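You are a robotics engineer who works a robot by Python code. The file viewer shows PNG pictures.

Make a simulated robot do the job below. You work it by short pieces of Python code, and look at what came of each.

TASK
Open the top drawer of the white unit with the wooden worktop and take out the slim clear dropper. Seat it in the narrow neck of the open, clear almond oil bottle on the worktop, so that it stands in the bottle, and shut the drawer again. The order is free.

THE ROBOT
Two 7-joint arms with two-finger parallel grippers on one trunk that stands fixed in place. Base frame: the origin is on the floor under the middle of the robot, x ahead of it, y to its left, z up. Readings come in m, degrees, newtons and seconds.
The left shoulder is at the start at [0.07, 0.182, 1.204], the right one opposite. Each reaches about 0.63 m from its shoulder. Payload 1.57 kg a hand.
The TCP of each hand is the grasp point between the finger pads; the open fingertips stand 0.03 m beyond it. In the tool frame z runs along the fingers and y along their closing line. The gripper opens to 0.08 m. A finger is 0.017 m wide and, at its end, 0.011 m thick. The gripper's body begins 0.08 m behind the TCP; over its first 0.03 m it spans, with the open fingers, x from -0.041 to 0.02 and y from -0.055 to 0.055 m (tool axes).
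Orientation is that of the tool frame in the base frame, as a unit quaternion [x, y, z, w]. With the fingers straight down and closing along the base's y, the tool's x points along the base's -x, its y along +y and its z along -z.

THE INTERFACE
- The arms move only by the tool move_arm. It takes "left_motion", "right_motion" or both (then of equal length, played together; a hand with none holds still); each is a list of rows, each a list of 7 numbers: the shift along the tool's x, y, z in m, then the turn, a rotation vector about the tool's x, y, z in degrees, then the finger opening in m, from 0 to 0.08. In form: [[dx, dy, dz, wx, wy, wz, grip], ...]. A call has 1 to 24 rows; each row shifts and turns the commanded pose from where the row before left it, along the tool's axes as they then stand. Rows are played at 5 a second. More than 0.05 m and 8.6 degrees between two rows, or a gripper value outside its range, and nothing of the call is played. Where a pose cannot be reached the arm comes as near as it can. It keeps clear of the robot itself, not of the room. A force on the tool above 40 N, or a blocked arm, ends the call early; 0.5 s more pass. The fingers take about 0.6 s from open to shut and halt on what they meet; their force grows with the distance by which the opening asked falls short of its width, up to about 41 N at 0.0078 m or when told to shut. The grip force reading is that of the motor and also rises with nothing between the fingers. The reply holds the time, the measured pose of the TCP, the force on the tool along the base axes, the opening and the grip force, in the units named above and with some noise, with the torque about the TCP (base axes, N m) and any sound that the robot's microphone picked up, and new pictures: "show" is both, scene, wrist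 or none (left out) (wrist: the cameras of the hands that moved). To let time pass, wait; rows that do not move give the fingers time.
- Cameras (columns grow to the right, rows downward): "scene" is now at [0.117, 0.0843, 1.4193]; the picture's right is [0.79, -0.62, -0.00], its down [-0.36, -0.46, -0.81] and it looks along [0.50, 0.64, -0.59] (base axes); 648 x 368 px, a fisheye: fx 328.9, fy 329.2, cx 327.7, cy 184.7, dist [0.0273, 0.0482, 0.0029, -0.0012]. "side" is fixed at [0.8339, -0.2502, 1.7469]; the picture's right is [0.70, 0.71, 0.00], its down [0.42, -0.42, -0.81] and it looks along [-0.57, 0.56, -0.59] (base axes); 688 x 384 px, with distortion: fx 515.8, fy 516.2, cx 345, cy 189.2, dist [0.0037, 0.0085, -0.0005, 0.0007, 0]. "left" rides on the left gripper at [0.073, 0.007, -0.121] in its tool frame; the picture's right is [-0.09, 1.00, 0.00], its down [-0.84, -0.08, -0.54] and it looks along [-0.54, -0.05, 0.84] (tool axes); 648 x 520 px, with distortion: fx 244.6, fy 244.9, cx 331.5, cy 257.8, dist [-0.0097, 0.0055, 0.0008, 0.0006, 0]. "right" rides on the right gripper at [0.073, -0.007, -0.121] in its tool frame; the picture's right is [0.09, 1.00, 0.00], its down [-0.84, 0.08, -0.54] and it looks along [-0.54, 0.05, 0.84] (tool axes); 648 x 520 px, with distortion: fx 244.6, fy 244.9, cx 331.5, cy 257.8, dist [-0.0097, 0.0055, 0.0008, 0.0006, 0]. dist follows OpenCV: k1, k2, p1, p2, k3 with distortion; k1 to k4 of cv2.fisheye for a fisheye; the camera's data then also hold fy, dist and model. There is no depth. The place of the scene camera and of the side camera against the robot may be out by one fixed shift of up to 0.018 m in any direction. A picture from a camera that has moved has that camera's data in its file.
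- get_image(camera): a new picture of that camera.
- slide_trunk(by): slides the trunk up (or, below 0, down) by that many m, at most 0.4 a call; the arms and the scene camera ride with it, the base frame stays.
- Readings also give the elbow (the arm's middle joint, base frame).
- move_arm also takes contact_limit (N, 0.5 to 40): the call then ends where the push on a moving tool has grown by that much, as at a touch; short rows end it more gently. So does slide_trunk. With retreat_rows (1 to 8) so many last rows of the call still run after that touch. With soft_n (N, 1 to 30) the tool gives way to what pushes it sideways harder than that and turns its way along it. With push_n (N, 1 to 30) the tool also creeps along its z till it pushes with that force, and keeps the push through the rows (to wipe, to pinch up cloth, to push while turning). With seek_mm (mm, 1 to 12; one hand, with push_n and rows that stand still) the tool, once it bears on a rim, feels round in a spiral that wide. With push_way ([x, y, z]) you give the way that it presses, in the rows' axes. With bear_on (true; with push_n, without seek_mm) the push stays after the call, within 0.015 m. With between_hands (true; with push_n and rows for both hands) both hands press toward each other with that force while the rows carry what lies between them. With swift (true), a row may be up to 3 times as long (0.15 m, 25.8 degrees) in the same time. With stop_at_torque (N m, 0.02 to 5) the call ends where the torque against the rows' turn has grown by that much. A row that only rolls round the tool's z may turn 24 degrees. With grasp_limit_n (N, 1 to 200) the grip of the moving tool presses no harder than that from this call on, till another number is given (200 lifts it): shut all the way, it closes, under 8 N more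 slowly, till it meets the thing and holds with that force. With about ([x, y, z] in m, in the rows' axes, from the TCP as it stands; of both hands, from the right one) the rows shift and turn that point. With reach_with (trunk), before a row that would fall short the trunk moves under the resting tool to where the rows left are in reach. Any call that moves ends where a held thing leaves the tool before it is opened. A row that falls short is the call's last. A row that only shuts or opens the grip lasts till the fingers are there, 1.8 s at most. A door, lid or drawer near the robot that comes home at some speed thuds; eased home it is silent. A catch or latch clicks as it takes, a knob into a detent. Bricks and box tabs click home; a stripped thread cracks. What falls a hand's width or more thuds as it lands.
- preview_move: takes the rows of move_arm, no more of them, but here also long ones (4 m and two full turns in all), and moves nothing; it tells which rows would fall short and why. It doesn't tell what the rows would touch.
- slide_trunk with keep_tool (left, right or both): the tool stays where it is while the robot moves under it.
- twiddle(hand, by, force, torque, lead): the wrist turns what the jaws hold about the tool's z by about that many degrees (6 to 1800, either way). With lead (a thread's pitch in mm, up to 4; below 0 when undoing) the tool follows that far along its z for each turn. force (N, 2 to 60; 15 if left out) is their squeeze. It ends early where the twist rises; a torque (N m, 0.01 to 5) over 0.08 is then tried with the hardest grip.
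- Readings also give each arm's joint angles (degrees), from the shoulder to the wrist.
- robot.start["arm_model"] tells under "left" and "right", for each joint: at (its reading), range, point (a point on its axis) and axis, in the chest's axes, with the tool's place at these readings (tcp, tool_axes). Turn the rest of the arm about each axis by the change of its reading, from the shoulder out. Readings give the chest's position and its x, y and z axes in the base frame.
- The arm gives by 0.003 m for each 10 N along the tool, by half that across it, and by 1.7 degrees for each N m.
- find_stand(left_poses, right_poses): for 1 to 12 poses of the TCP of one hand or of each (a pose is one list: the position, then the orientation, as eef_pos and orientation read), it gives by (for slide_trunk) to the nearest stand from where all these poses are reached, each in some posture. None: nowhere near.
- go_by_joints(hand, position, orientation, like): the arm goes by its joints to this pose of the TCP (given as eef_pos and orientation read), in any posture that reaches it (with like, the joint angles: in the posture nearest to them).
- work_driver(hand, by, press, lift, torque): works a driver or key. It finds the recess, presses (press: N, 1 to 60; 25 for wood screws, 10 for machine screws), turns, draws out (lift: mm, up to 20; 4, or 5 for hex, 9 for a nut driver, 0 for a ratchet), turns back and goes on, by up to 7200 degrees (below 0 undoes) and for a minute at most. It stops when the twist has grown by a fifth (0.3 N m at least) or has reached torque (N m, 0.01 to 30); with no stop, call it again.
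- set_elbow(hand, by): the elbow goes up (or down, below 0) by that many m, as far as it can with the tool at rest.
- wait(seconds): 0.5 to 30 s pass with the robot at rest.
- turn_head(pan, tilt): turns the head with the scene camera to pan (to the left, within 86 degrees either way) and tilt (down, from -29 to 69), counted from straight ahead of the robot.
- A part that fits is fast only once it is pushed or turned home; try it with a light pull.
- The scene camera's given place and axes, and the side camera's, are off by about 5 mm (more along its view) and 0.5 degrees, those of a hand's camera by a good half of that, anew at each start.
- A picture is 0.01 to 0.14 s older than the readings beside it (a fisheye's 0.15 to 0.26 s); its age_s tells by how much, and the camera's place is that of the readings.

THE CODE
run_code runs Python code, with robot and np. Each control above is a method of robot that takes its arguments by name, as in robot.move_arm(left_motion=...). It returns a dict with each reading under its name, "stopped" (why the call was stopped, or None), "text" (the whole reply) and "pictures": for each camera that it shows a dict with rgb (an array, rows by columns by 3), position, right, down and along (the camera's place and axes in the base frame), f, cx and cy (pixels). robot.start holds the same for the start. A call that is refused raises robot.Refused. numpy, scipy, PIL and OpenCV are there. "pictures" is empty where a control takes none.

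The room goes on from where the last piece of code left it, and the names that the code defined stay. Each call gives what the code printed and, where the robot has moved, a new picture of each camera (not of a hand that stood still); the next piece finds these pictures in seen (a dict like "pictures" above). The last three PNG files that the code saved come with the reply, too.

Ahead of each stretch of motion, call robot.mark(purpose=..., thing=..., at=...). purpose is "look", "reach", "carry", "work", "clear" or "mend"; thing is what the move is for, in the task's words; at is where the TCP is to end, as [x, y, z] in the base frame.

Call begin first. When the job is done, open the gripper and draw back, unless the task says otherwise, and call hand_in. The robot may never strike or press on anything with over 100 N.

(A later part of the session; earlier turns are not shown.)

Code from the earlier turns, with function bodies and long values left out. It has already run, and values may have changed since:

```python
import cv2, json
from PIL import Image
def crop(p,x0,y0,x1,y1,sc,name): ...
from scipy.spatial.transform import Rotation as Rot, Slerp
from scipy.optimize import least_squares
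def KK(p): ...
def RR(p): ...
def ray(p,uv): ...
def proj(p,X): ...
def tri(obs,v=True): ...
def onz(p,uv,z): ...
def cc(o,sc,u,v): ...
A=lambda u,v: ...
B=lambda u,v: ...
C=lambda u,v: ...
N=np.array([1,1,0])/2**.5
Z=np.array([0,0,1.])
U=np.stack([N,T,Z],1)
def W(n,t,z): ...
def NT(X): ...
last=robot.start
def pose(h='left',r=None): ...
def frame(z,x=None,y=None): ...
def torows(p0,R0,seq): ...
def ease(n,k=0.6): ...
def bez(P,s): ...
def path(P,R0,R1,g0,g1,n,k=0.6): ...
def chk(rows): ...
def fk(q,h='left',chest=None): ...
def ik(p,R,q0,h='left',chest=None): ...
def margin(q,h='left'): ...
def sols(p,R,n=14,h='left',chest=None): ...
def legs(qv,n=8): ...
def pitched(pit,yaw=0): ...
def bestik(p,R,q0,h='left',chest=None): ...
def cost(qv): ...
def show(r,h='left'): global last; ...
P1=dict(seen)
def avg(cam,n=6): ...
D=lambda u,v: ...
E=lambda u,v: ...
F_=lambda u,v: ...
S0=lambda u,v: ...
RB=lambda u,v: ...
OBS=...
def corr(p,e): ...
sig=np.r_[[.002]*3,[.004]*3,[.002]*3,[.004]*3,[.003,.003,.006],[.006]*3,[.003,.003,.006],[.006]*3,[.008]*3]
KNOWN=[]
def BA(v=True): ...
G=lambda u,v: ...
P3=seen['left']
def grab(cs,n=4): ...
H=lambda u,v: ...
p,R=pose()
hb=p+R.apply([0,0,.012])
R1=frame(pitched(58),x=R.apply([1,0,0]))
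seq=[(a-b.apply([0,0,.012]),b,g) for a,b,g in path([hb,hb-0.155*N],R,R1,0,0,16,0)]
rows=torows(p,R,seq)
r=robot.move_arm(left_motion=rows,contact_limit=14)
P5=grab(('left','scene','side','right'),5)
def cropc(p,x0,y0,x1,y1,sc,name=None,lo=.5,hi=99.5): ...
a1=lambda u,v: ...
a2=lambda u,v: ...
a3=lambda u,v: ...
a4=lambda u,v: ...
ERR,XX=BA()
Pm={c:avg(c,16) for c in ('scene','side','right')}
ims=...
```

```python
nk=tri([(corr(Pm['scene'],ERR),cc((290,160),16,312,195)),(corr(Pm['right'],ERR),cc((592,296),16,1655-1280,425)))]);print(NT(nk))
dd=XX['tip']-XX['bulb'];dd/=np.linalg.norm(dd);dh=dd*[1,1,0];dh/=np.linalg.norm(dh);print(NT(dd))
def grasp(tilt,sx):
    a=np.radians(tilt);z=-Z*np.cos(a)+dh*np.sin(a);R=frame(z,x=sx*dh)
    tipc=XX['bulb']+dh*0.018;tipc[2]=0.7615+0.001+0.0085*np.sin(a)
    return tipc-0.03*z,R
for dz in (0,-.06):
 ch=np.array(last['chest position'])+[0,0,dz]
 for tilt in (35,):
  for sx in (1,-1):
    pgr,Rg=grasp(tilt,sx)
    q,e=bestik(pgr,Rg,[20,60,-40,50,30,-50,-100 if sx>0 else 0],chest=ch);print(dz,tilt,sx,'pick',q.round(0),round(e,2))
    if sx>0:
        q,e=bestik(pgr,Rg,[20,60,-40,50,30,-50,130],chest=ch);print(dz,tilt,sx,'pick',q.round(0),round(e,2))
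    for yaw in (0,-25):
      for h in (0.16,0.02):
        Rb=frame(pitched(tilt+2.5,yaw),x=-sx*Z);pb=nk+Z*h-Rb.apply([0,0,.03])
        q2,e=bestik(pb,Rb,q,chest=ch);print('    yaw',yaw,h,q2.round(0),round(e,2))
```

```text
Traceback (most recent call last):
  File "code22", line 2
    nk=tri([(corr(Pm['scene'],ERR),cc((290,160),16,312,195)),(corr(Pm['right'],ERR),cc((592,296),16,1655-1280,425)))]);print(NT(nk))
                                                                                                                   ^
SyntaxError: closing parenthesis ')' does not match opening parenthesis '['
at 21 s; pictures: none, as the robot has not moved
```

```python
nk=tri([(corr(Pm['scene'],ERR),cc((290,160),16,312,195)),(corr(Pm['right'],ERR),cc((592,296),16,1655-1280,425))]);print(NT(nk))
dd=XX['tip']-XX['bulb'];dd/=np.linalg.norm(dd);dh=dd*[1,1,0];dh/=np.linalg.norm(dh);print(NT(dd))
nk=W(.70,.065,1.045)
def grasp(tilt,sx):
    a=np.radians(tilt);z=-Z*np.cos(a)+dh*np.sin(a);R=frame(z,x=sx*dh)
    tipc=XX['bulb']+dh*0.018;tipc[2]=0.7615+0.001+0.0085*np.sin(a)
    return tipc-0.03*z,R
for dz in (0,-.06):
 ch=np.array(last['chest position'])+[0,0,dz]
 for tilt in (35,):
  for sx in (1,-1):
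    pgr,Rg=grasp(tilt,sx)
    q,e=bestik(pgr,Rg,[20,60,-40,50,30,-50,-100 if sx>0 else 0],chest=ch);print(dz,tilt,sx,'pick',q.round(0),round(e,2))
    for yaw in (0,-25):
      for h in (0.16,0.02):
        Rb=frame(pitched(tilt+2.5,yaw),x=-sx*Z);pb=nk+Z*h-Rb.apply([0,0,.03])
        q2,e=bestik(pb,Rb,q,chest=ch);print('    yaw',yaw,h,q2.round(0),round(e,2))
```

```text
X [0.4501 0.5466 1.0437] res [[0.1, -0.1], [0.0, -0.1]]
[0.7048 0.0682 1.0437]
[ 0.5667 -0.8228 -0.0435]
0 35 1 pick [ -5.  59. -16.  34. -46.  45. -94.] 0.0
    yaw 0 0.16 [ -15.  120.   19.   74.  -99.   60. -133.] 0.0
    yaw 0 0.02 [  77.   84.  -74.   88. -134.   61. -120.] 0.0
    yaw -25 0.16 [  -7.  104.   27.   69.  -90.   59. -172.] 1.22
    yaw -25 0.02 [  21.   97.  -28.   77.  -89.   33. -172.] 0.02
0 35 -1 pick [ -0.  43.  37.  34.  75. -62. -88.] 0.0
    yaw 0 0.16 [ 114.   73.  -81.   74.   53.  -82. -143.] 0.0
    yaw 0 0.02 [  69.   84.  -65.   88.   45.  -61. -121.] 0.0
    yaw -25 0.16 [  -8.  104.   27.   69.   90.  -59. -172.] 1.23
    yaw -25 0.02 [  34.   95.  -37.   77.   88.  -35. -172.] 0.02
-0.06 35 1 pick [  -1.   87.  -60.   62.   10.   32. -109.] 0.0
    yaw 0 0.16 [ -22.  126.   34.   57.  -93.   68. -146.] 0.01
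    yaw 0 0.02 [ -14.  116.    4.   86. -110.   48. -115.] 0.0
    yaw -25 0.16 [ -15.  111.   41.   61.  -90.   67. -172.] 2.32
    yaw -25 0.02 [  14.   99.   -7.   76.  -90.   46. -172.] 0.35
-0.06 35 -1 pick [-16.  44.  43.  62.  75. -69. -68.] 0.0
    yaw 0 0.16 [ -25.  124.   39.   57.   83.  -70. -146.] 0.01
    yaw 0 0.02 [  90.   82.  -72.   85.   50.  -71. -131.] 0.0
    yaw -25 0.16 [ -15.  111.   41.   61.   90.  -67. -172.] 2.33
    yaw -25 0.02 [  14.   98.   -7.   76.   90.  -46. -172.] 0.36
at 21 s; pictures: none, as the robot has not moved
```

```python
from scipy.interpolate import PchipInterpolator, CubicSpline
from scipy.spatial.transform import RotationSpline
sd=corr(P5['side'],ERR);rc=corr(P5['right'],ERR);lc=corr(P5['left'],ERR)
def onn(p,uv,n):
    o,d=ray(p,uv);return o+d*(n-o@N)/(d@N)
print('front top',NT(onn(lc,(490,160),.255)),NT(onz(sd,(289,209),.865)),NT(onz(sd,(297,209),.865)),NT(onz(rc,(342,202),.865)),'side wall',NT(onz(sd,(360,227),.84)))
print('table legs',NT(onz(sd,(213,360),0)),NT(onz(sd,(243,238),0)),NT(onz(sd,(237,94),.8)))
def spline(keys):
    # keys: (row index, pos, rot, grip)
    ts=[k[0] for k in keys];P=PchipInterpolator(ts,NT(np.array([k[1] for k in keys])));S=RotationSpline(ts,Rot.concatenate([k[2] for k in keys]))
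    return [(U@P(t),S(float(t)),float(np.interp(t,ts,[k[3] for k in keys]))) for t in range(1,ts[-1]+1)]
def handpts(p,R,g):
    L=[[sx*.0085,sy*(g/2+w),z] for sx in(1,-1) for sy in(1,-1) for z,ww in((.03,.011),(.0,.014),(-.03,.02),(-.06,.022)) for w in(0,ww)]
    L+=[[x,y,z] for x in(-.041,.02) for y in(-.06,0,.06) for z in(-.08,-.11)]
    L+=[[x,y,z] for x in(.055,.095) for y in(-.015,.03) for z in(-.11,-.15)]
    return NT(p+R.apply(L))
def boxes(nf): return {'front':([nf,-.235,.72],[nf+.02,.345,.866]),'top':([.628,-1.3,.865],[1.25,.35,.908]),'lwall':([nf,.295,.75],[.7,.32,.85]),'bottle':([.672,.035,.9],[.734,.097,1.047]),'bar':([nf-.046,-.045,.792],[nf-.034,.157,.804])}
def clear(seq,nf):
    out={}
    for i,(p,R,g) in enumerate(seq):
        H=handpts(p,R,g)
        for k,(a,b) in boxes(nf).items():
            d=np.linalg.norm(np.maximum(0,np.maximum(np.array(a)-H,H-np.array(b))),axis=1).min()
            if k not in out or d<out[k][0]: out[k]=(round(float(d),3),i)
    return out
TILT=38
pgr,Rg=grasp(TILT,1);zg=Rg.apply([0,0,1])
ppre=pgr-0.03*zg+0.04*Z
p,R=pose()
def roll(R,a): return R*Rot.from_rotvec([0,0,np.radians(a)])
def swing(R,z):
    z0=R.apply([0,0,1]);ax=np.cross(z0,z);return Rot.from_rotvec(ax/np.linalg.norm(ax)*np.arccos(np.clip(z0@z,-1,1)))*R
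print(np.degrees((swing(R,zg).inv()*Rg).as_rotvec()))
keys=[(0,p,R,.03),(3,W(.187,.075,.855),roll(swing(R,pitched(53,-16)),4),.03),(7,W(.205,.15,.915),roll(swing(R,pitched(46,-42)),26),.03),(11,W(.30,.19,.935),roll(swing(R,pitched(46,-52)),56),.034),(17,W(.47,.18,.905),roll(swing(R,zg),100),.034),(22,ppre,Rg,.034)]
seq=spline(keys);rows=torows(p,R,seq);chk(rows);print(clear(seq,.255))
print(robot.preview_move(left_motion=rows+torows(ppre,Rg,[(pgr,Rg,.034)]))['text'])
q=np.array(last['left_joint angles'])
for i,(a,b,g) in enumerate(seq+[(pgr,Rg,.034)]):
    q,e=ik(a,b,q)
    if i%2==0:print(i,q.round(0),round(e,2),NT(a))
```

```text
front top [0.255  0.0997 0.8669] [0.2583 0.3224 0.865 ] [0.2803 0.3226 0.865 ] [ 0.2597 -0.2126  0.865 ] side wall [0.453  0.2776 0.84  ]
table legs [-0.1038  0.4467 -0.    ] [-0.1005  1.1605  0.    ] [-0.0336  1.1537  0.8   ]
[  0.       0.     136.6497]
22 rows; max step 0.0327 7.81
{'front': (0.019, 0), 'top': (0.067, 21), 'lwall': (0.054, 21), 'bottle': (0.136, 21), 'bar': (0.007, 0)}
every row is in reach
0 [-62.  21. -40. 128. -63. -71.  13.] 0.0 [0.1971 0.0593 0.8259]
2 [-66.  35. -49. 131. -73. -75.  26.] 0.0 [0.187 0.075 0.855]
4 [-66.  58. -63. 132. -84. -84.  40.] 0.0 [0.1922 0.1106 0.8886]
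6 [-66.  74. -74. 126. -95. -91.  49.] 0.0 [0.205 0.15  0.915]
8 [-66.  87. -77. 121. -97. -95.  52.] 0.0 [0.2434 0.1765 0.9288]
10 [-65. 101. -76. 117. -94. -95.  54.] 0.0 [0.3   0.19  0.935]
12 [-63. 112. -73. 112. -90. -88.  56.] 0.0 [0.3595 0.1885 0.9302]
14 [-63. 118. -65. 102. -88. -79.  58.] 0.0 [0.4225 0.1847 0.9188]
16 [-66. 118. -56.  90. -90. -70.  56.] 0.0 [0.47  0.18  0.905]
18 [-66. 114. -45.  79. -97. -61.  50.] 0.0 [0.501  0.1739 0.8884]
20 [ -66.  102.  -25.   67. -120.  -47.   47.] 0.0 [0.5236 0.1655 0.867 ]
22 [  13.   65.  -77.   28. -164.  -46.   63.] 0.0 [0.5406 0.1456 0.7914]
at 21 s; pictures: scene, side
```

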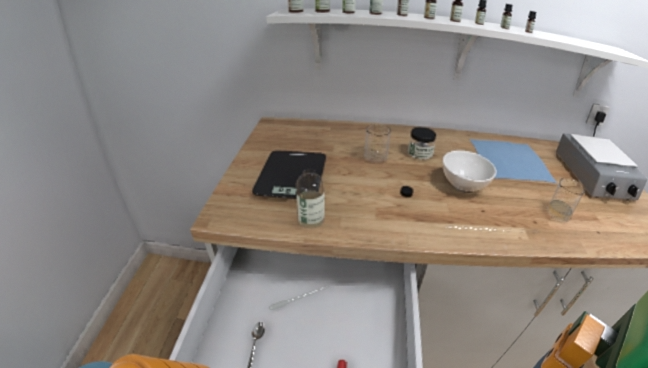

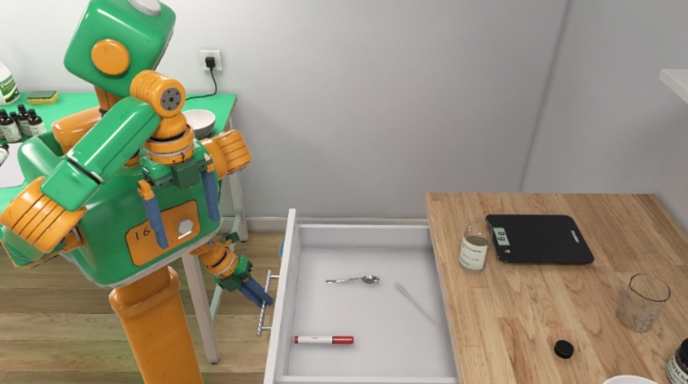

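```python
def boxes(nf): return {'front':([nf,-.215,.72],[nf+.025,.325,.867]),'top':([.628,-1.3,.865],[1.25,.35,.908]),'lwall':([nf,.268,.75],[.7,.29,.845]),'bottle':([.672,.035,.9],[.736,.099,1.047]),'bar':([nf-.046,-.045,.792],[nf-.034,.157,.804])}
head=[seq[i] for i in (2,4,6,10,13,16,19,21)]+[(pgr,Rg,.034)]
for yaw in (10,0,-15,-30):
    Rb=frame(pitched(TILT+2.5,yaw),x=-Z);pb=nk+Z*0.155-Rb.apply([0,0,.03])
    tail=[(pgr+.06*Z,Rg,0)]+path([pgr+.06*Z,W(.5,.14,1.2),pb],Rg,Rb,0,0,8,0)+[(pb-.07*Z,Rb,0),(pb-.14*Z,Rb,0)]
    print(yaw,robot.preview_move(left_motion=torows(p,R,head+tail))['text'])
```

```text
10 left hand would fall short: row 14, 15, 16, 17, 18, 19, 20 (row 14: joint 2, 5 at its end (1 is at the shoulder); short by 0.054 m and 16.0 degrees; another posture of the arm reaches the last pose; with reach_with the robot looks for a place from which the rows are in reach)
0 left hand would fall short: row 14, 15, 16, 17, 18, 19, 20 (row 14: joint 2, 5 at its end (1 is at the shoulder); short by 0.046 m and 15.0 degrees; another posture of the arm reaches the last pose; with reach_with the robot looks for a place from which the rows are in reach)
-15 left hand would fall short: row 14, 15, 16, 17, 18, 19 (row 14: joint 2, 5 at its end (1 is at the shoulder); short by 0.028 m and 9.0 degrees; another posture of the arm reaches the last pose; with reach_with the robot looks for a place from which the rows are in reach)
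-30 left hand would fall short: row 15, 16, 17 (row 15: joint 2, 5 at its end (1 is at the shoulder); short by 0.032 m and 14.0 degrees; another posture of the arm reaches the last pose; with reach_with the robot looks for a place from which the rows are in reach)
at 21 s; pictures: scene, side
```

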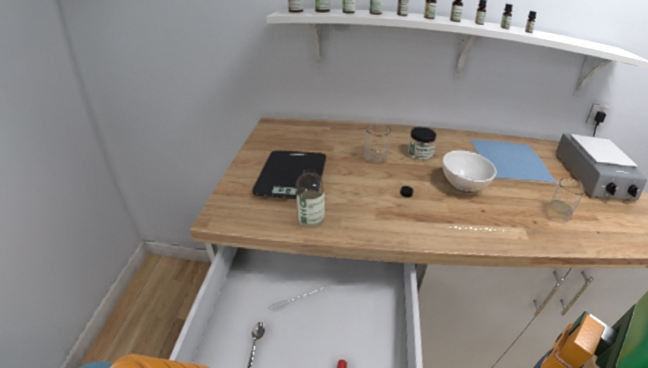

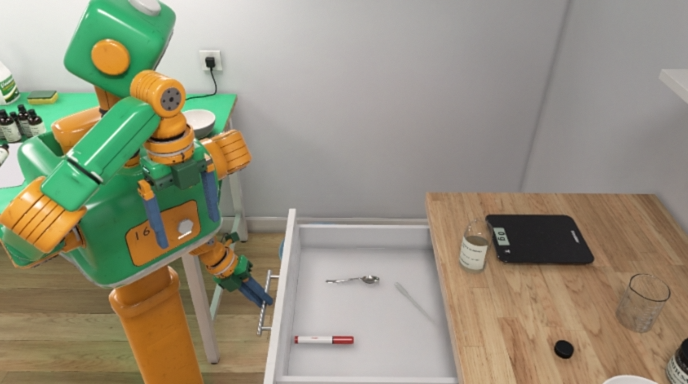

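```python
keys=[(0,p,R,.03),(3,W(.187,.072,.855),roll(swing(R,pitched(54,-14)),4),.03),(6,W(.205,.13,.912),roll(swing(R,pitched(49,-32)),16),.032),(9,W(.285,.16,.94),roll(swing(R,pitched(49,-36)),34),.034)]
seq=spline(keys);rows=torows(p,R,seq);chk(rows);print(clear(seq[2:],.255))
print(robot.preview_move(left_motion=rows)['text'])
q=np.array(last['left_joint angles'])
for i,(a,b,g) in enumerate(seq): q,e=ik(a,b,q)
qa,e=bestik(a,b,q);print(q.round(0),qa.round(0),e)
qb,e=bestik(ppre,Rg,[0,75,-40,70,-30,45,-100]);print(qb.round(0),e)
def jl(qa,qb,g=.034,n=10,nf=.255):
    S=[]
    for s_ in np.linspace(0,1,n+1):
        a,b,pts=fk(qa+(qb-qa)*s_);S.append((a,b,g));print(NT(a),NT(b.apply([0,0,1])).round(2),'elbow',NT(pts[3]).round(2),'wrist',NT(pts[5]).round(2))
    print(clear(S,nf));return S
_=jl(qa,qb)
```

```text
9 rows; max step 0.0363 6.05
{'front': (0.026, 5), 'top': (0.307, 6), 'lwall': (0.113, 6), 'bottle': (0.352, 6), 'bar': (0.024, 0)}
every row is in reach
[-65. 100. -74. 138. -84. -96.  54.] [ -25.  100. -110.  138.  -86.  -88.   53.] 0.010518163880801392
[  -3.   89.  -67.   62.   29.   38. -124.] 0.0036585408742502903
[0.285  0.16   0.9399] [ 0.53 -0.39 -0.75] elbow [0.33 0.23 1.22] wrist [0.17 0.24 1.1 ]
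[0.2867 0.1986 0.8946] [ 0.45 -0.26 -0.85] elbow [0.33 0.23 1.22] wrist [0.19 0.25 1.07]
[0.2969 0.2394 0.8588] [ 0.39 -0.11 -0.91] elbow [0.33 0.24 1.21] wrist [0.21 0.26 1.05]
[0.3118 0.2759 0.8327] [ 0.34  0.04 -0.94] elbow [0.33 0.24 1.21] wrist [0.24 0.27 1.03]
[0.3282 0.3025 0.8143] [ 0.27  0.16 -0.95] elbow [0.33 0.24 1.2 ] wrist [0.27 0.27 1.01]
[0.345  0.3144 0.801 ] [ 0.2   0.21 -0.96] elbow [0.33 0.24 1.2 ] wrist [0.3  0.27 1.  ]
[0.3643 0.309  0.7911] [ 0.13  0.19 -0.97] elbow [0.33 0.23 1.2 ] wrist [0.34 0.27 1.  ]
[0.3904 0.2861 0.786 ] [ 0.1   0.09 -0.99] elbow [0.33 0.23 1.19] wrist [0.37 0.27 0.99]
[0.4268 0.2489 0.7905] [ 0.12 -0.08 -0.99] elbow [0.33 0.23 1.19] wrist [0.4  0.27 1.  ]
[0.4747 0.204  0.8115] [ 0.21 -0.29 -0.93] elbow [0.34 0.23 1.18] wrist [0.43 0.27 1.01]
[0.5301 0.1608 0.855 ] [ 0.35 -0.51 -0.79] elbow [0.34 0.23 1.18] wrist [0.46 0.27 1.02]
{'front': (0.0, 5), 'top': (0.067, 10), 'lwall': (0.0, 4), 'bottle': (0.135, 10), 'bar': (0.096, 1)}
at 21 s; pictures: scene, side
```

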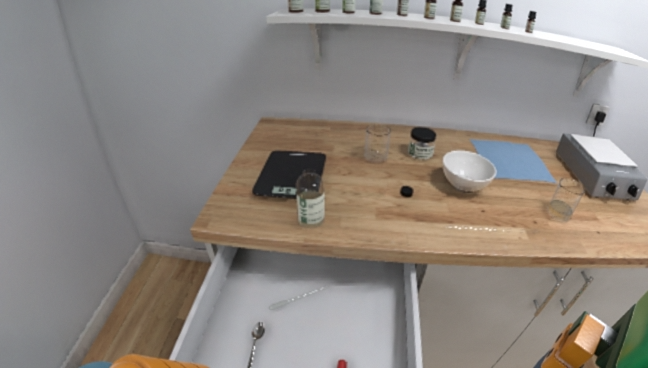

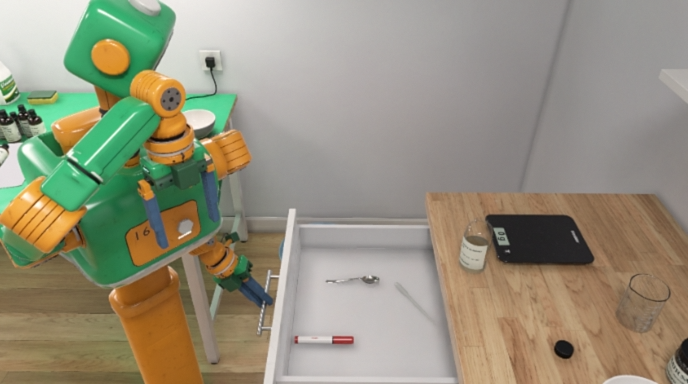

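```python
TILT=30
pgr,Rg=grasp(TILT,-1);zg=Rg.apply([0,0,1]);ppre=pgr-0.02*zg+0.05*Z
print(np.degrees((swing(R,zg).inv()*Rg).as_rotvec()))
keys=[(0,p,R,.03),(3,W(.187,.072,.855),roll(swing(R,pitched(54,-10)),-2),.03),(6,W(.205,.13,.912),roll(swing(R,pitched(51,-22)),-8),.032),(9,W(.295,.165,.93),roll(swing(R,pitched(62,-18)),-18),.034),(13,W(.43,.165,.915),roll(swing(R,pitched(76,-25)),-34),.034),(19,ppre,Rg,.034)]
seq=spline(keys);rows=torows(p,R,seq);chk(rows);print(clear(seq[2:]+[(pgr,Rg,.034)],.255))
print(robot.preview_move(left_motion=rows)['text'])
q=np.array(last['left_joint angles'])
for i,(a,b,g) in enumerate(seq+[(pgr,Rg,.034)]):
    q,e=ik(a,b,q)
    if i%2==1:print(i,q.round(0),round(e,2),NT(a))
head=[seq[i] for i in (2,5,8,10,12,15,18)]+[(pgr,Rg,.034)]
for yaw in (15,5,-5):
    Rb=frame(pitched(TILT+2.5,yaw),x=Z);pb=nk+Z*0.155-Rb.apply([0,0,.03])
    tail=[(pgr+.06*Z,Rg,0)]+path([pgr+.06*Z,W(.5,.14,1.2),pb],Rg,Rb,0,0,8,0)+[(pb-.07*Z,Rb,0),(pb-.14*Z,Rb,0)]
    print(yaw,robot.preview_move(left_motion=torows(p,R,head+tail))['text'])
```

```text
[ -0.       0.     -41.4447]
19 rows; max step 0.0373 6.7
{'front': (0.02, 5), 'top': (0.039, 17), 'lwall': (0.0, 17), 'bottle': (0.117, 17), 'bar': (0.024, 0)}
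left hand would fall short: row 8, 9, 10, 11, 12, 13, 14, 15 (row 8: joint 4 at its end (1 is at the shoulder); short by 0.031 m and 5.0 degrees; another posture of the arm reaches the last pose; with reach_with the robot looks for a place from which the rows are in reach)
1 [-66.  22. -41. 129. -68. -72.  18.] 0.0 [0.1894 0.0641 0.8392]
3 [-66.  41. -55. 135. -75. -82.  36.] 0.0 [0.1894 0.0875 0.8751]
5 [-66.  64. -69. 139. -82. -93.  60.] 0.0 [0.205 0.13  0.912]
7 [-52.  92. -84. 144. -74. -93.  89.] 1.06 [0.2598 0.1592 0.9274]
9 [-16. 124. -92. 144. -59. -48. 116.] 1.41 [0.3294 0.165  0.9286]
11 [-14. 130. -70. 131. -42. -16. 129.] 0.0 [0.4015 0.165  0.9203]
13 [ -3. 120. -66. 111. -39.   7. 130.] 0.0 [0.4533 0.1645 0.9091]
15 [ 11. 108. -71.  93. -33.  18. 118.] 0.0 [0.4951 0.1608 0.8929]
17 [ 23.  97. -81.  76. -14.  26.  95.] 0.0 [0.5265 0.1546 0.872 ]
19 [ 20.  70. -80.  40.  -1.  36.  78.] 0.0 [0.5426 0.1428 0.7927]
15 left hand would fall short: row 3, 4, 5, 6, 7, 8, 9, 10, 11, 12, 13, 14, 15, 16, 17 (row 3: joint 4 at its end (1 is at the shoulder); short by 0.074 m and 12.0 degrees; another posture of the arm reaches the last pose; with reach_with the robot looks for a place from which the rows are in reach)
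5 left hand would fall short: row 3, 4, 5, 6, 7, 8, 9, 10, 11, 12, 13, 14, 15, 16, 17 (row 3: joint 4 at its end (1 is at the shoulder); short by 0.074 m and 12.0 degrees; another posture of the arm reaches the last pose; with reach_with the robot looks for a place from which the rows are in reach)
-5 left hand would fall short: row 3, 4, 5, 6, 7, 8, 9, 10, 11, 12, 13, 14, 15, 16, 17 (row 3: joint 4 at its end (1 is at the shoulder); short by 0.074 m and 12.0 degrees; another posture of the arm reaches the last pose; with reach_with the robot looks for a place from which the rows are in reach)
at 21 s; pictures: scene, side
```

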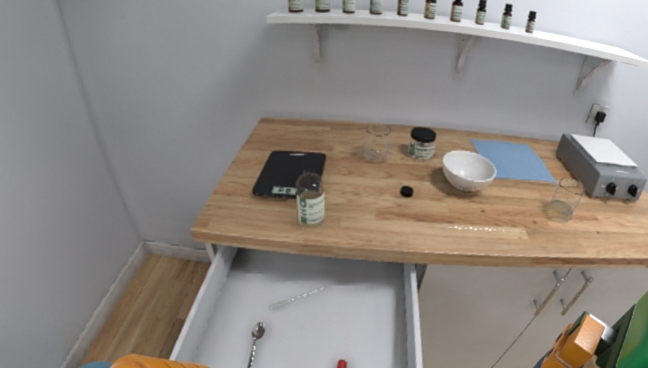

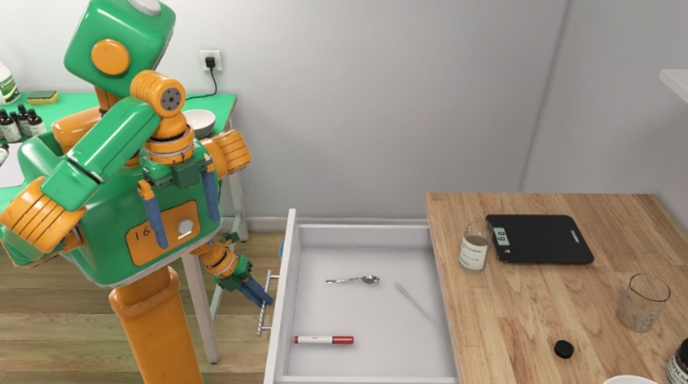

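```python
TILT=36
pgr,Rg=grasp(TILT,1);zg=Rg.apply([0,0,1]);ppre=pgr-0.025*zg+0.045*Z
Rb=frame(pitched(TILT+2.5,0),x=-Z);pb=nk+Z*0.155-Rb.apply([0,0,.03])
tail=[(pgr+.06*Z,Rg,0)]+path([pgr+.06*Z,W(.5,.14,1.2),pb],Rg,Rb,0,0,6,0)+[(pb-.14*Z,Rb,0)]
cand={}
for pm,ym in ((62,-15),(62,-30),(68,-20),(68,-35),(72,-45)):
    keys=[(0,p,R,.03),(3,W(.187,.072,.855),roll(swing(R,pitched(54,-12)),4),.03),(7,W(.207,.135,.912),roll(swing(R,pitched(49,-28)),26),.032),(11,W(.31,.17,.925),roll(swing(R,pitched(53,-28)),55),.034),(17,W(.465,.17,.895),roll(swing(R,pitched(pm,ym)),100),.034),(23,ppre,Rg,.034)]
    seq=spline(keys);rows=torows(p,R,seq);print(pm,ym);chk(rows);print(clear(seq[2:]+[(pgr,Rg,.034)],.255));cand[pm,ym]=seq
    head=[seq[i] for i in (2,4,6,8,10,12,14,15,16,17,18,19,20,21,22)]+[(pgr,Rg,.034)]
    print(robot.preview_move(left_motion=torows(p,R,head+tail))['text'])
    q=np.array(last['left_joint angles']);o=[]
    for i,(a,b,g) in enumerate(seq):
        q,e=ik(a,b,q)
        if i>11 and i%2==0:o.append(q[4:].round(0).tolist())
    print(o)
```

```text
62 -15
23 rows; max step 0.0324 8.08
{'front': (0.015, 6), 'top': (0.055, 21), 'lwall': (0.014, 21), 'bottle': (0.12, 21), 'bar': (0.024, 0)}
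left hand would fall short: row 18, 19, 20, 21, 22, 23, 24 (row 18: joint 5 at its end (1 is at the shoulder); short by 0.099 m and 22.0 degrees; another posture of the arm reaches the last pose; with reach_with the robot looks for a place from which the rows are in reach)
[[-59.0, -78.0, 38.0], [-51.0, -63.0, 38.0], [-52.0, -54.0, 34.0], [-64.0, -49.0, 30.0], [-86.0, -46.0, 32.0], [-152.0, -35.0, 58.0]]
62 -30
23 rows; max step 0.0324 7.76
{'front': (0.015, 6), 'top': (0.055, 21), 'lwall': (0.014, 21), 'bottle': (0.12, 21), 'bar': (0.024, 0)}
left hand would fall short: row 18, 19, 20, 21, 22, 23, 24 (row 18: joint 5 at its end (1 is at the shoulder); short by 0.099 m and 22.0 degrees; another posture of the arm reaches the last pose; with reach_with the robot looks for a place from which the rows are in reach)
[[-63.0, -78.0, 40.0], [-61.0, -65.0, 43.0], [-66.0, -57.0, 43.0], [-76.0, -52.0, 39.0], [-94.0, -47.0, 39.0], [-152.0, -35.0, 59.0]]
68 -20
23 rows; max step 0.0324 8.13
{'front': (0.015, 6), 'top': (0.055, 21), 'lwall': (0.014, 21), 'bottle': (0.12, 21), 'bar': (0.024, 0)}
every row is in reach
[[-61.0, -76.0, 41.0], [-58.0, -59.0, 47.0], [-64.0, -49.0, 48.0], [-73.0, -46.0, 42.0], [-91.0, -44.0, 38.0], [-152.0, -35.0, 58.0]]
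68 -35
23 rows; max step 0.0324 7.97
{'front': (0.015, 6), 'top': (0.055, 21), 'lwall': (0.014, 21), 'bottle': (0.12, 21), 'bar': (0.024, 0)}
every row is in reach
[[-64.0, -76.0, 43.0], [-66.0, -62.0, 52.0], [-75.0, -52.0, 55.0], [-84.0, -48.0, 49.0], [-98.0, -45.0, 44.0], [-153.0, -35.0, 59.0]]
72 -45
23 rows; max step 0.0324 8.31
{'front': (0.015, 6), 'top': (0.055, 21), 'lwall': (0.014, 21), 'bottle': (0.12, 21), 'bar': (0.024, 0)}
left hand would fall short: row 18, 19, 20, 21, 22, 23, 24 (row 18: joint 5 at its end (1 is at the shoulder); short by 0.099 m and 22.0 degrees; another posture of the arm reaches the last pose; with reach_with the robot looks for a place from which the rows are in reach)
[[-66.0, -75.0, 47.0], [-72.0, -61.0, 60.0], [-86.0, -50.0, 67.0], [-93.0, -47.0, 60.0], [-102.0, -44.0, 49.0], [-153.0, -35.0, 59.0]]
at 21 s; pictures: scene, side
```

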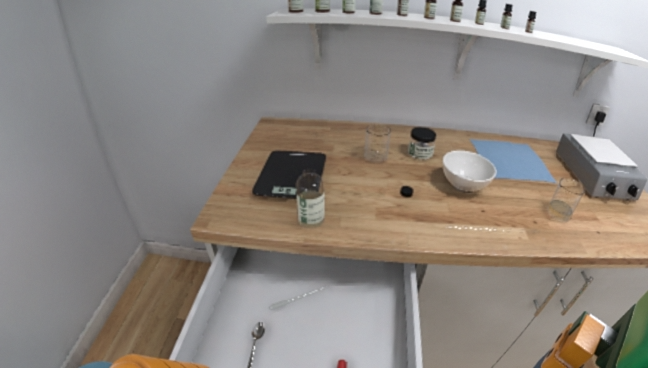

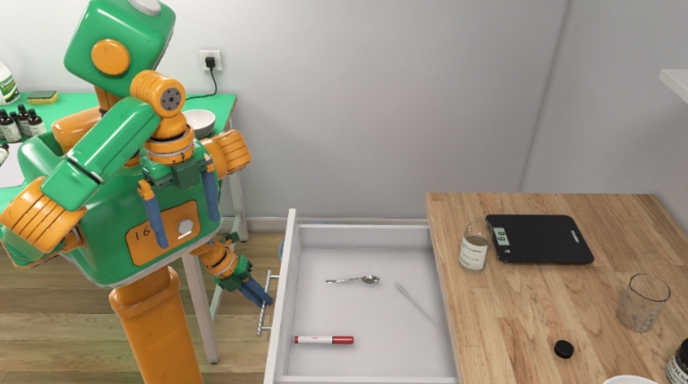

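```python
keys=[(0,p,R,.03),(3,W(.187,.072,.855),roll(swing(R,pitched(54,-12)),4),.03),(7,W(.203,.138,.918),roll(swing(R,pitched(48,-28)),26),.032),(11,W(.31,.172,.932),roll(swing(R,pitched(52,-28)),56),.034),(19,W(.505,.16,.885),roll(swing(R,pitched(67,-27)),108),.034)]
seq=spline(keys);rows=torows(p,R,seq);chk(rows);print(clear(seq[2:],.255))
t=robot.preview_move(left_motion=rows)['text'];print(t)
if t.startswith('every'):
    robot.mark(purpose='clear',thing='top drawer handle',at=p.tolist())
    r=robot.move_arm(left_motion=[[0,0,0,0,0,0,.03]]);show(r)
    p_rel,R_rel=pose()
    robot.mark(purpose='reach',thing='slim clear dropper',at=pgr.tolist())
    rows=torows(p_rel,R_rel,seq);chk(rows)
    r=robot.move_arm(left_motion=rows);show(r)
```

```text
19 rows; max step 0.0341 7.56
{'front': (0.022, 6), 'top': (0.095, 16), 'lwall': (0.083, 15), 'bottle': (0.134, 16), 'bar': (0.024, 0)}
every row is in reach
t 22.3 stopped None
 NT [0.2087 0.0578 0.8109] x [-0.0049  1.      0.0021] z [ 0.5258  0.0043 -0.8506] F(nt) [ 0.1 -0.5 -0.7] tq [0.03, 0.01, -0.02] gap 0.0297 0.1 q [-57.6, 18.9, -36.5, 126.0, -56.1, -72.8, 9.3] chest [0.0009, 0.0004, 1.2032]
  left_mean force [0.11, 0.12, -0.14]
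  right_mean force [-0.17, -0.22, -0.07]
  left joints allow a turn about the tool's z of [230.0, -170.0]
19 rows; max step 0.0341 7.56
t 27.2 stopped None
 NT [0.504  0.1607 0.883 ] x [ 0.8647 -0.3222  0.3854] z [ 0.3441 -0.179  -0.9217] F(nt) [-1.2  0.1 -0.1] tq [-0.01, -0.03, 0.0] gap 0.0327 0.0 q [-45.2, 123.6, -46.4, 100.2, -83.0, -23.4, 43.1] chest [0.0021, 0.0026, 1.2048]
  left joints allow a turn about the tool's z of [220.0, -130.0]
at 27 s; pictures: scene, left, side
```

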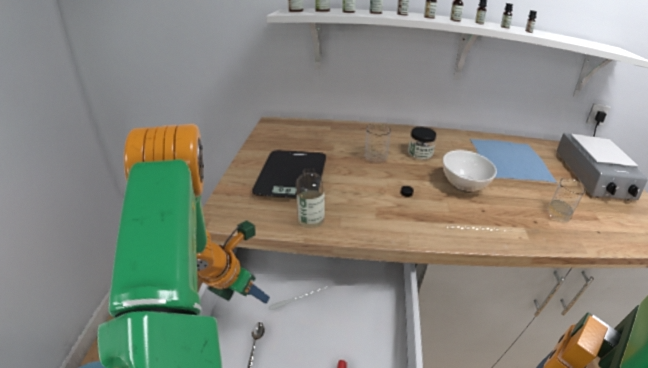

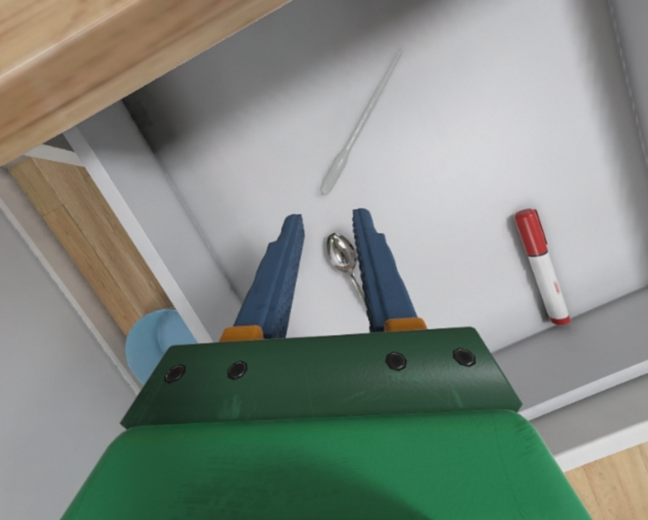

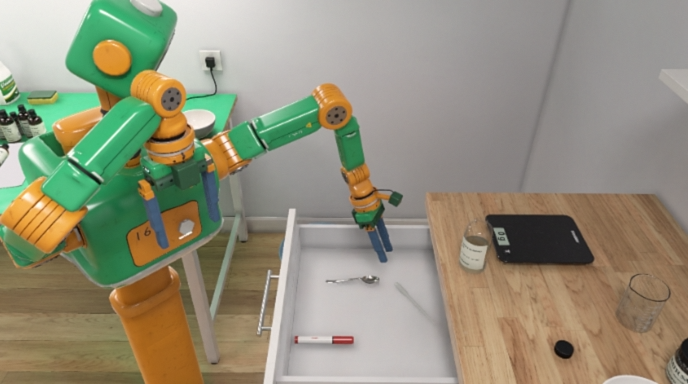

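```python
P6=grab(('left','scene','side','right'),5);pose6=pose()
cropc(P6['left'],280,30,430,240,6,'a.png',lo=8)
ims=[cropc(P6['scene'],245,275,285,315,12),cropc(P6['side'],362,230,402,270,12)]
u=proj(corr(P6['right'],ERR),pose6[0]+pose6[1].apply([0,0,.03]))[0].astype(int);print(u)
ims.append(cropc(P6['right'],u[0]-20,u[1]-20,u[0]+20,u[1]+20,12))
Image.fromarray(np.hstack(ims)).save('b.png')
qa=np.array(last['left_joint angles'])
ppre=pgr-0.012*zg+0.03*Z
for seed in ([-20,100,-50,60,-20,35,-70],[-10,85,-45,55,-20,40,-80],[-30,100,-30,55,-40,40,-60]):
    qb,e=ik(ppre,Rg,np.array(seed,float));print(qb.round(0),e);_=jl(qa,qb,n=6)
```

```text
left pos sd [0. 0. 0.]
scene pos sd [0. 0. 0.]
side pos sd [0. 0. 0.]
right pos sd [0. 0. 0.]
[560 182]
[ -23.   78.  -29.   56.   -6.   34. -104.] 0.0005505602174036353
[0.5027 0.1608 0.8865] [ 0.35 -0.18 -0.92] elbow [0.38 0.15 1.27] wrist [0.43 0.2  1.08]
[0.5333 0.1913 0.8802] [ 0.43 -0.07 -0.9 ] elbow [0.37 0.18 1.26] wrist [0.44 0.21 1.07]
[0.5443 0.2149 0.869 ] [ 0.43  0.   -0.9 ] elbow [0.36 0.2  1.24] wrist [0.45 0.21 1.06]
[0.5419 0.2234 0.8529] [ 0.38 -0.   -0.93] elbow [0.35 0.21 1.22] wrist [0.46 0.22 1.05]
[0.5347 0.2127 0.8367] [ 0.32 -0.1  -0.94] elbow [0.34 0.22 1.2 ] wrist [0.47 0.23 1.03]
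[0.5312 0.1855 0.8274] [ 0.29 -0.28 -0.91] elbow [0.34 0.23 1.17] wrist [0.47 0.24 1.02]
[0.5371 0.1507 0.8315] [ 0.33 -0.48 -0.81] elbow [0.33 0.23 1.15] wrist [0.47 0.25 1.  ]
{'front': (0.155, 6), 'top': (0.053, 2), 'lwall': (0.017, 3), 'bottle': (0.121, 5), 'bar': (0.233, 6)}
[ -22.   78.  -30.   56.   -5.   34. -104.] 0.0006413775049972266
[0.5027 0.1608 0.8865] [ 0.35 -0.18 -0.92] elbow [0.38 0.15 1.27] wrist [0.43 0.2  1.08]
[0.5334 0.1922 0.8805] [ 0.43 -0.07 -0.9 ] elbow [0.37 0.18 1.26] wrist [0.44 0.21 1.07]
[0.5442 0.2164 0.8695] [ 0.43  0.   -0.9 ] elbow [0.36 0.2  1.24] wrist [0.45 0.22 1.06]
[0.5415 0.2251 0.8533] [ 0.38 -0.   -0.93] elbow [0.35 0.21 1.22] wrist [0.46 0.23 1.05]
[0.5341 0.2142 0.8368] [ 0.32 -0.1  -0.94] elbow [0.34 0.22 1.2 ] wrist [0.47 0.23 1.03]
[0.5308 0.1863 0.8274] [ 0.29 -0.28 -0.92] elbow [0.34 0.23 1.17] wrist [0.47 0.24 1.02]
[0.5371 0.1507 0.8315] [ 0.33 -0.48 -0.81] elbow [0.33 0.23 1.15] wrist [0.47 0.25 1.  ]
{'front': (0.155, 6), 'top': (0.053, 2), 'lwall': (0.015, 3), 'bottle': (0.122, 5), 'bar': (0.233, 6)}
[-31.  71.  -7.  56. -30.  37. -91.] 0.0003911430548901207
[0.5027 0.1608 0.8865] [ 0.35 -0.18 -0.92] elbow [0.38 0.15 1.27] wrist [0.43 0.2  1.08]
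[0.531  0.1716 0.8743] [ 0.41 -0.12 -0.9 ] elbow [0.37 0.18 1.25] wrist [0.44 0.2  1.06]
[0.5468 0.1814 0.862 ] [ 0.43 -0.09 -0.9 ] elbow [0.36 0.2  1.23] wrist [0.46 0.2  1.05]
[0.551  0.1859 0.849 ] [ 0.4  -0.1  -0.91] elbow [0.35 0.22 1.21] wrist [0.47 0.21 1.04]
[0.5474 0.1815 0.837 ] [ 0.35 -0.17 -0.92] elbow [0.34 0.23 1.18] wrist [0.47 0.22 1.03]
[0.5413 0.1683 0.8299] [ 0.32 -0.31 -0.9 ] elbow [0.33 0.24 1.16] wrist [0.47 0.23 1.02]
[0.5371 0.1507 0.8315] [ 0.33 -0.48 -0.81] elbow [0.31 0.24 1.13] wrist [0.47 0.25 1.  ]
{'front': (0.155, 6), 'top': (0.052, 2), 'lwall': (0.032, 6), 'bottle': (0.103, 3), 'bar': (0.233, 6)}
at 27 s; pictures: a.png, b.png
```

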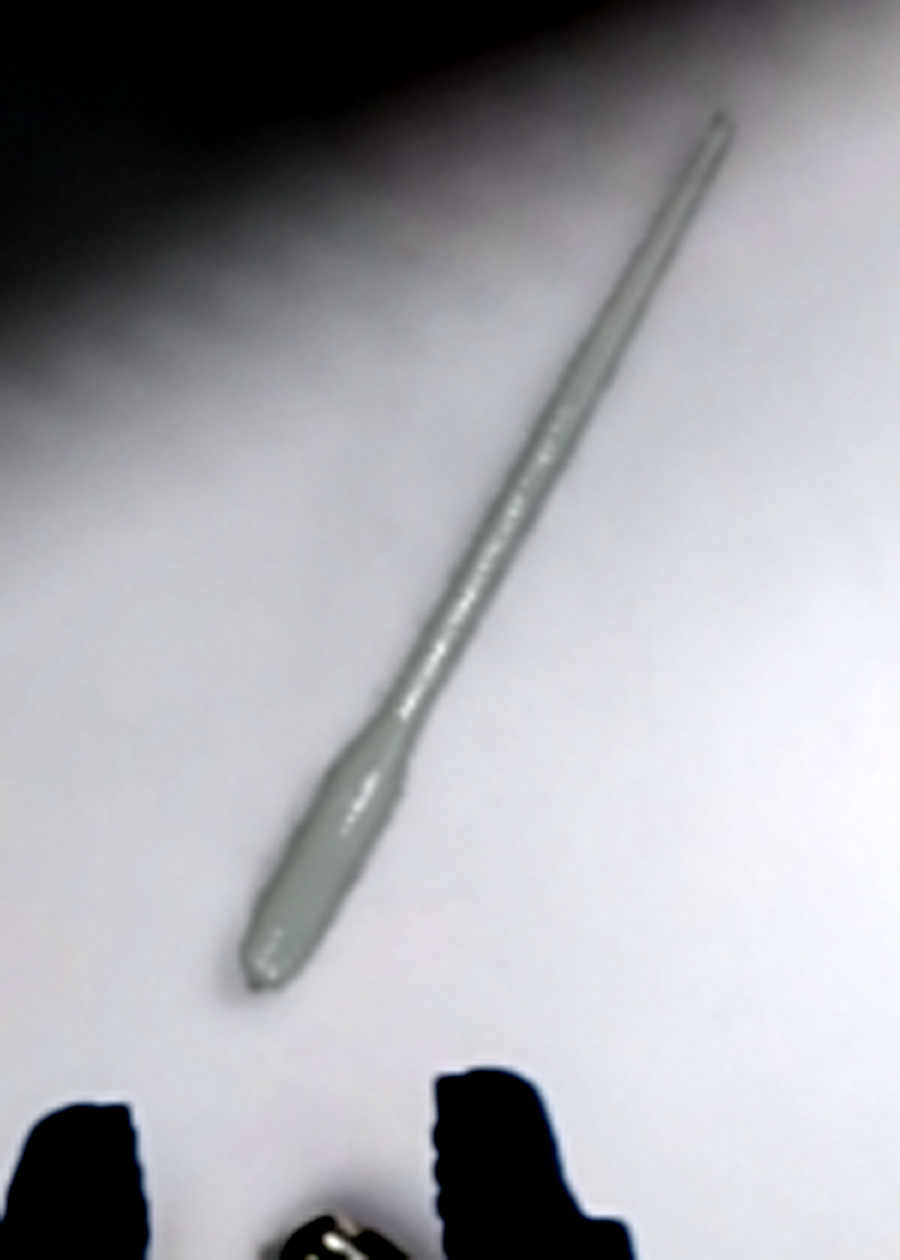

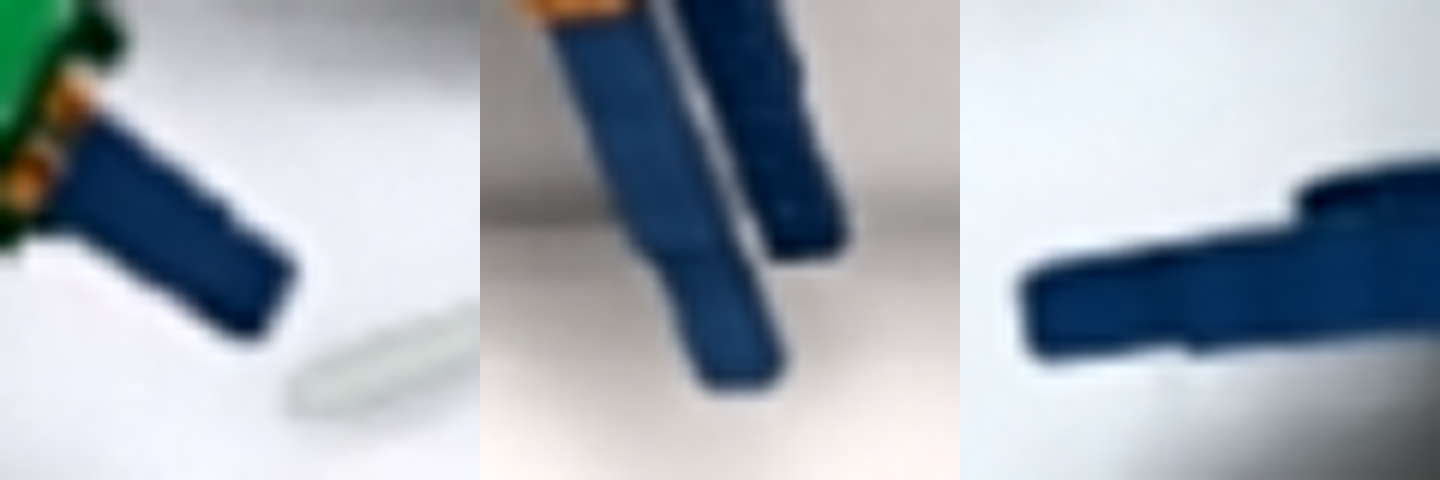

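```python
L6=lambda u,v:(P6['left'],cc((280,30),6,u,v))
OBS['bulb'].append(L6(258,992));OBS['shoulder'].append(L6(401,718));OBS['tip'].append(L6(726,114))
p,R=pose6;g=.0327/2
print(NT(R.apply([0,1,0])))
KNOWN+= [(P6['scene'],np.array(cc((245,275),12,279,306)),p+R.apply([0,-g-.004,.03]),.6),
 (P6['side'],np.array(cc((362,230),12,742-480,393)),p+R.apply([0,g+.005,.03]),.6),(P6['side'],np.array(cc((362,230),12,808-480,262)),p+R.apply([0,-g,.03]),.6),
 (P6['right'],np.array(cc((540,162),12,1022-960,316)),p+R.apply([0,g+.001,.03]),99)]
print(proj(corr(P6['right'],ERR),[p+R.apply([0,s*g,.03]) for s in(1,-1)]),cc((540,162),12,1022-960,316),cc((540,162),12,1295-960,230))
print(proj(corr(P6['scene'],ERR),[p+R.apply([0,s*g,.03]) for s in(1,-1)]),cc((245,275),12,279,306))
print(proj(corr(P6['side'],ERR),[p+R.apply([0,s*g,.03]) for s in(1,-1)]),cc((362,230),12,742-480,393),cc((362,230),12,808-480,262))
```

```text
[-0.3659 -0.9296  0.0439]
[[551.9212 184.7763]
 [569.2093 179.5478]] (544.7083333333334, 187.875) (567.4583333333334, 180.70833333333334)
[[262.497  298.1545]
 [250.1364 291.9492]] (267.7916666666667, 300.0416666666667)
[[383.7016 258.6459]
 [387.7179 250.5838]] (383.375, 262.2916666666667) (388.875, 251.375)
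at 27 s; pictures: none, as the robot has not moved
```

```python
KNOWN=KNOWN[:4]+[(P6['scene'],np.array(cc((245,275),12,279,306)),p+R.apply([0,g+.009,.029]),.8),
 (P6['side'],np.array(cc((362,230),12,742-480,393)),p+R.apply([0,g+.009,.029]),.8),(P6['side'],np.array(cc((362,230),12,808-480,262)),p+R.apply([0,-g,.03]),.6),
 (P6['right'],np.array(cc((540,162),12,1022-960,316)),p+R.apply([0,g+.009,.029]),.8),(P6['right'],np.array(cc((540,162),12,1295-960,232)),p+R.apply([0,-g,.03]),.8)]
def fastproj(p,pos,Rm,X):
    Y=(np.atleast_2d(X)-pos)@Rm;x=Y[:,0]/Y[:,2];y=Y[:,1]/Y[:,2];r2=x*x+y*y;k=p['dist']
    if p['model']=='fisheye':
        r=np.sqrt(r2)+1e-12;th=np.arctan(r);s=th*(1+k[0]*th**2+k[1]*th**4+k[2]*th**6+k[3]*th**8)/r;xd,yd=x*s,y*s
    else:
        s=1+k[0]*r2+k[1]*r2**2;xd=x*s+2*k[2]*x*y+k[3]*(r2+2*x*x);yd=y*s+k[2]*(r2+2*y*y)+2*k[3]*x*y
    return np.stack([xd*p['f']+p['cx'],yd*p['fy']+p['cy']],1)
def BA2(v=True):
    ks=list(OBS);X0=np.array([tri(OBS[k],False) for k in ks]);pics={}
    for j,k in enumerate(ks):
        for p,uv in OBS[k]: pics.setdefault(id(p),[p,[],[]])[1].append((j,uv))
    for p,uv,Xk,sg in KNOWN[4:]: pics.setdefault(id(p),[p,[],[]])[2].append((Xk,uv,sg))
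    PL=list(pics.values());m=len(PL);sp=np.r_[[.0004]*3,[.0018]*3]
    def f(x,out=False):
        e=x[:27]*sig;d=x[27:27+6*m].reshape(m,6)*sp;X=x[27+6*m:].reshape(-1,3);res=[x[:27+6*m]];rep=[]
        for (p,ob,kn),di in zip(PL,d):
            c=corr(p,e);pos=c['position']+di[:3];Rm=Rot.from_rotvec(di[3:]).as_matrix()@RR(c)
            if ob:
                Xs=X[[o[0] for o in ob]];sg=np.hypot(.45,.0006*p['f']/np.linalg.norm(Xs-pos,axis=1))
                rr=fastproj(p,pos,Rm,Xs)-np.array([o[1] for o in ob]);res.append((rr/sg[:,None]).ravel());rep.append((p['cam'],{ks[o[0]]:a.round(1).tolist() for o,a in zip(ob,rr) if np.abs(a).max()>.8}))
            for Xk,uv,sg in kn: rr=fastproj(p,pos,Rm,Xk)[0]-uv;res.append(rr/sg);rep.append((p['cam'],'kn',rr.round(1).tolist()))
        c=corr(P1['left'],e)
        for p,uv,Xk,sg in KNOWN[:4]: rr=fastproj(p,c['position'],RR(c),Xk)[0]-uv;res.append(rr/sg);rep.append(('f',rr.round(1).tolist()))
        return rep if out else np.concatenate(res)
    s=least_squares(f,np.r_[np.zeros(27+6*m),X0.ravel()],loss='soft_l1',f_scale=2,x_scale=np.r_[np.ones(27+6*m),np.ones(X0.size)*.003],max_nfev=15)
    e=s.x[:27]*sig;X=dict(zip(ks,s.x[27+6*m:].reshape(-1,3)))
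    if v:
        print(e[:24].reshape(4,6),e[24:]);print([a for a in f(s.x,True) if a[1]])
        for k in ks: print(k,NT(X[k]))
    return e,X
ERR,XX=BA2();print(np.linalg.norm(XX['bulb']-XX['tip']))
lc=corr(P6['left'],ERR);o=lc['position']
print('bulb dia',np.linalg.norm(onz(lc,L6(288,836)[1],.767)-onz(lc,L6(357,872)[1],.767)),'stem',np.linalg.norm(onz(lc,L6(476,540)[1],.765)-onz(lc,L6(512,560)[1],.765)))
print('wall',NT(onz(lc,(78,127),.84)),NT(onz(lc,(222,335),.84)),NT(onz(lc,(64,134),.84)),NT(onz(lc,(200,236),.761)))
```

```text
[[ 0.0037  0.0051  0.0001 -0.002   0.0024 -0.0002]
 [ 0.0003  0.0006  0.     -0.0005  0.0011  0.0001]
 [ 0.0005  0.     -0.0022  0.0001  0.0092  0.0024]
 [ 0.0001  0.0004 -0.0012 -0.0006  0.0045  0.0012]] [ 0.0041 -0.0072  0.001 ]
[('left', {'h2': [0.9, 0.5]}), ('scene', {'h2': [0.9, -0.1], 'disp': [-1.0, 0.2]}), ('left', {'h2': [-1.1, -1.5]}), ('scene', {'k2': [0.8, -0.4]}), ('left', {'shoulder': [-1.2, 0.3]}), ('scene', 'kn', [-0.1, -0.6]), ('side', 'kn', [0.3, -0.4]), ('side', 'kn', [0.1, 0.4]), ('right', 'kn', [0.9, 0.0]), ('right', 'kn', [-0.5, 0.5]), ('f', [-0.9, 0.4]), ('f', [-1.0, 0.7]), ('f', [2.2, -0.2]), ('f', [2.7, 1.3])]
h1 [ 0.6262 -0.042   0.799 ]
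h2 [0.627  0.1568 0.7991]
g1 [ 0.6262 -0.0424  0.657 ]
g2 [0.6274 0.1569 0.6579]
k1 [ 0.6283 -0.0436  0.51  ]
k2 [0.6265 0.1567 0.5158]
cor [0.6301 0.3493 0.9077]
cor2 [1.2471 0.3467 0.9088]
cap [ 0.8265 -0.1599  0.9233]
disp [0.7804 0.1489 0.9299]
post [0.6676 0.1379 0.7931]
post1 [ 0.6663 -0.0219  0.7954]
lab1 [0.6681 0.0738 0.9985]
lab2 [0.6653 0.0741 0.9295]
bulb [0.5348 0.1487 0.7712]
shoulder [0.5642 0.109  0.7673]
tip [0.6237 0.0208 0.7627]
0.15600612508019715
bulb dia 0.012942041449924061 stem 0.0066861341435422795
wall [0.6453 0.2814 0.84  ] [0.467  0.2723 0.84  ] [0.6458 0.2927 0.84  ] [0.5554 0.2861 0.761 ]
at 27 s; pictures: none, as the robot has not moved
```

```python
dd=XX['tip']-XX['bulb'];dd/=np.linalg.norm(dd);dh=dd*[1,1,0];dh/=np.linalg.norm(dh);print(NT(dd))
TILT=35
pgr,Rg=grasp(TILT,1);zg=Rg.apply([0,0,1]);ppre=pgr-0.008*zg+0.032*Z
qb,e=ik(ppre,Rg,np.array([-34,68,5,56,-50,42,-80.]));print(qb.round(0),e);S=jl(qa,qb,n=6)
c=clear(S,.255);assert min(v[0] for v in c.values())>.025 and min(s[0][2] for s in S)>.82
robot.mark(purpose='reach',thing='slim clear dropper',at=pgr.tolist())
r=robot.go_by_joints(hand='left',position=ppre.tolist(),orientation=Rg.as_quat().tolist(),like=qb.tolist());show(r)
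```

```text
[ 0.5703 -0.8196 -0.0542]
[-34.  66.   7.  58. -49.  39. -81.] 5.01634153991143e-05
[0.5027 0.1608 0.8865] [ 0.35 -0.18 -0.92] elbow [0.38 0.15 1.27] wrist [0.43 0.2  1.08]
[0.5265 0.1574 0.8699] [ 0.4  -0.16 -0.9 ] elbow [0.37 0.18 1.25] wrist [0.44 0.19 1.06]
[0.5433 0.1568 0.8574] [ 0.42 -0.15 -0.9 ] elbow [0.36 0.2  1.22] wrist [0.46 0.19 1.05]
[0.5515 0.1578 0.8472] [ 0.4  -0.16 -0.9 ] elbow [0.35 0.22 1.2 ] wrist [0.47 0.19 1.04]
[0.5511 0.1581 0.8385] [ 0.37 -0.22 -0.9 ] elbow [0.33 0.23 1.17] wrist [0.47 0.2  1.03]
[0.544  0.156  0.8324] [ 0.33 -0.33 -0.88] elbow [0.32 0.24 1.15] wrist [0.47 0.22 1.02]
[0.5326 0.1518 0.8305] [ 0.33 -0.47 -0.82] elbow [0.3  0.24 1.12] wrist [0.46 0.25 1.  ]
{'front': (0.151, 6), 'top': (0.052, 3), 'lwall': (0.032, 6), 'bottle': (0.096, 3), 'bar': (0.229, 6)}
t 29.6 stopped None
 NT [0.5325 0.1533 0.8298] x [ 0.4654 -0.6735  0.5743] z [ 0.3268 -0.4722 -0.8187] F(nt) [0.2 0.2 0.1] tq [-0.01, -0.03, 0.0] gap 0.0327 0.1 q [-36.3, 64.9, 9.7, 59.6, -50.9, 39.2, -80.1] chest [0.0017, 0.0026, 1.2053]
at 30 s; pictures: scene, left, side
```

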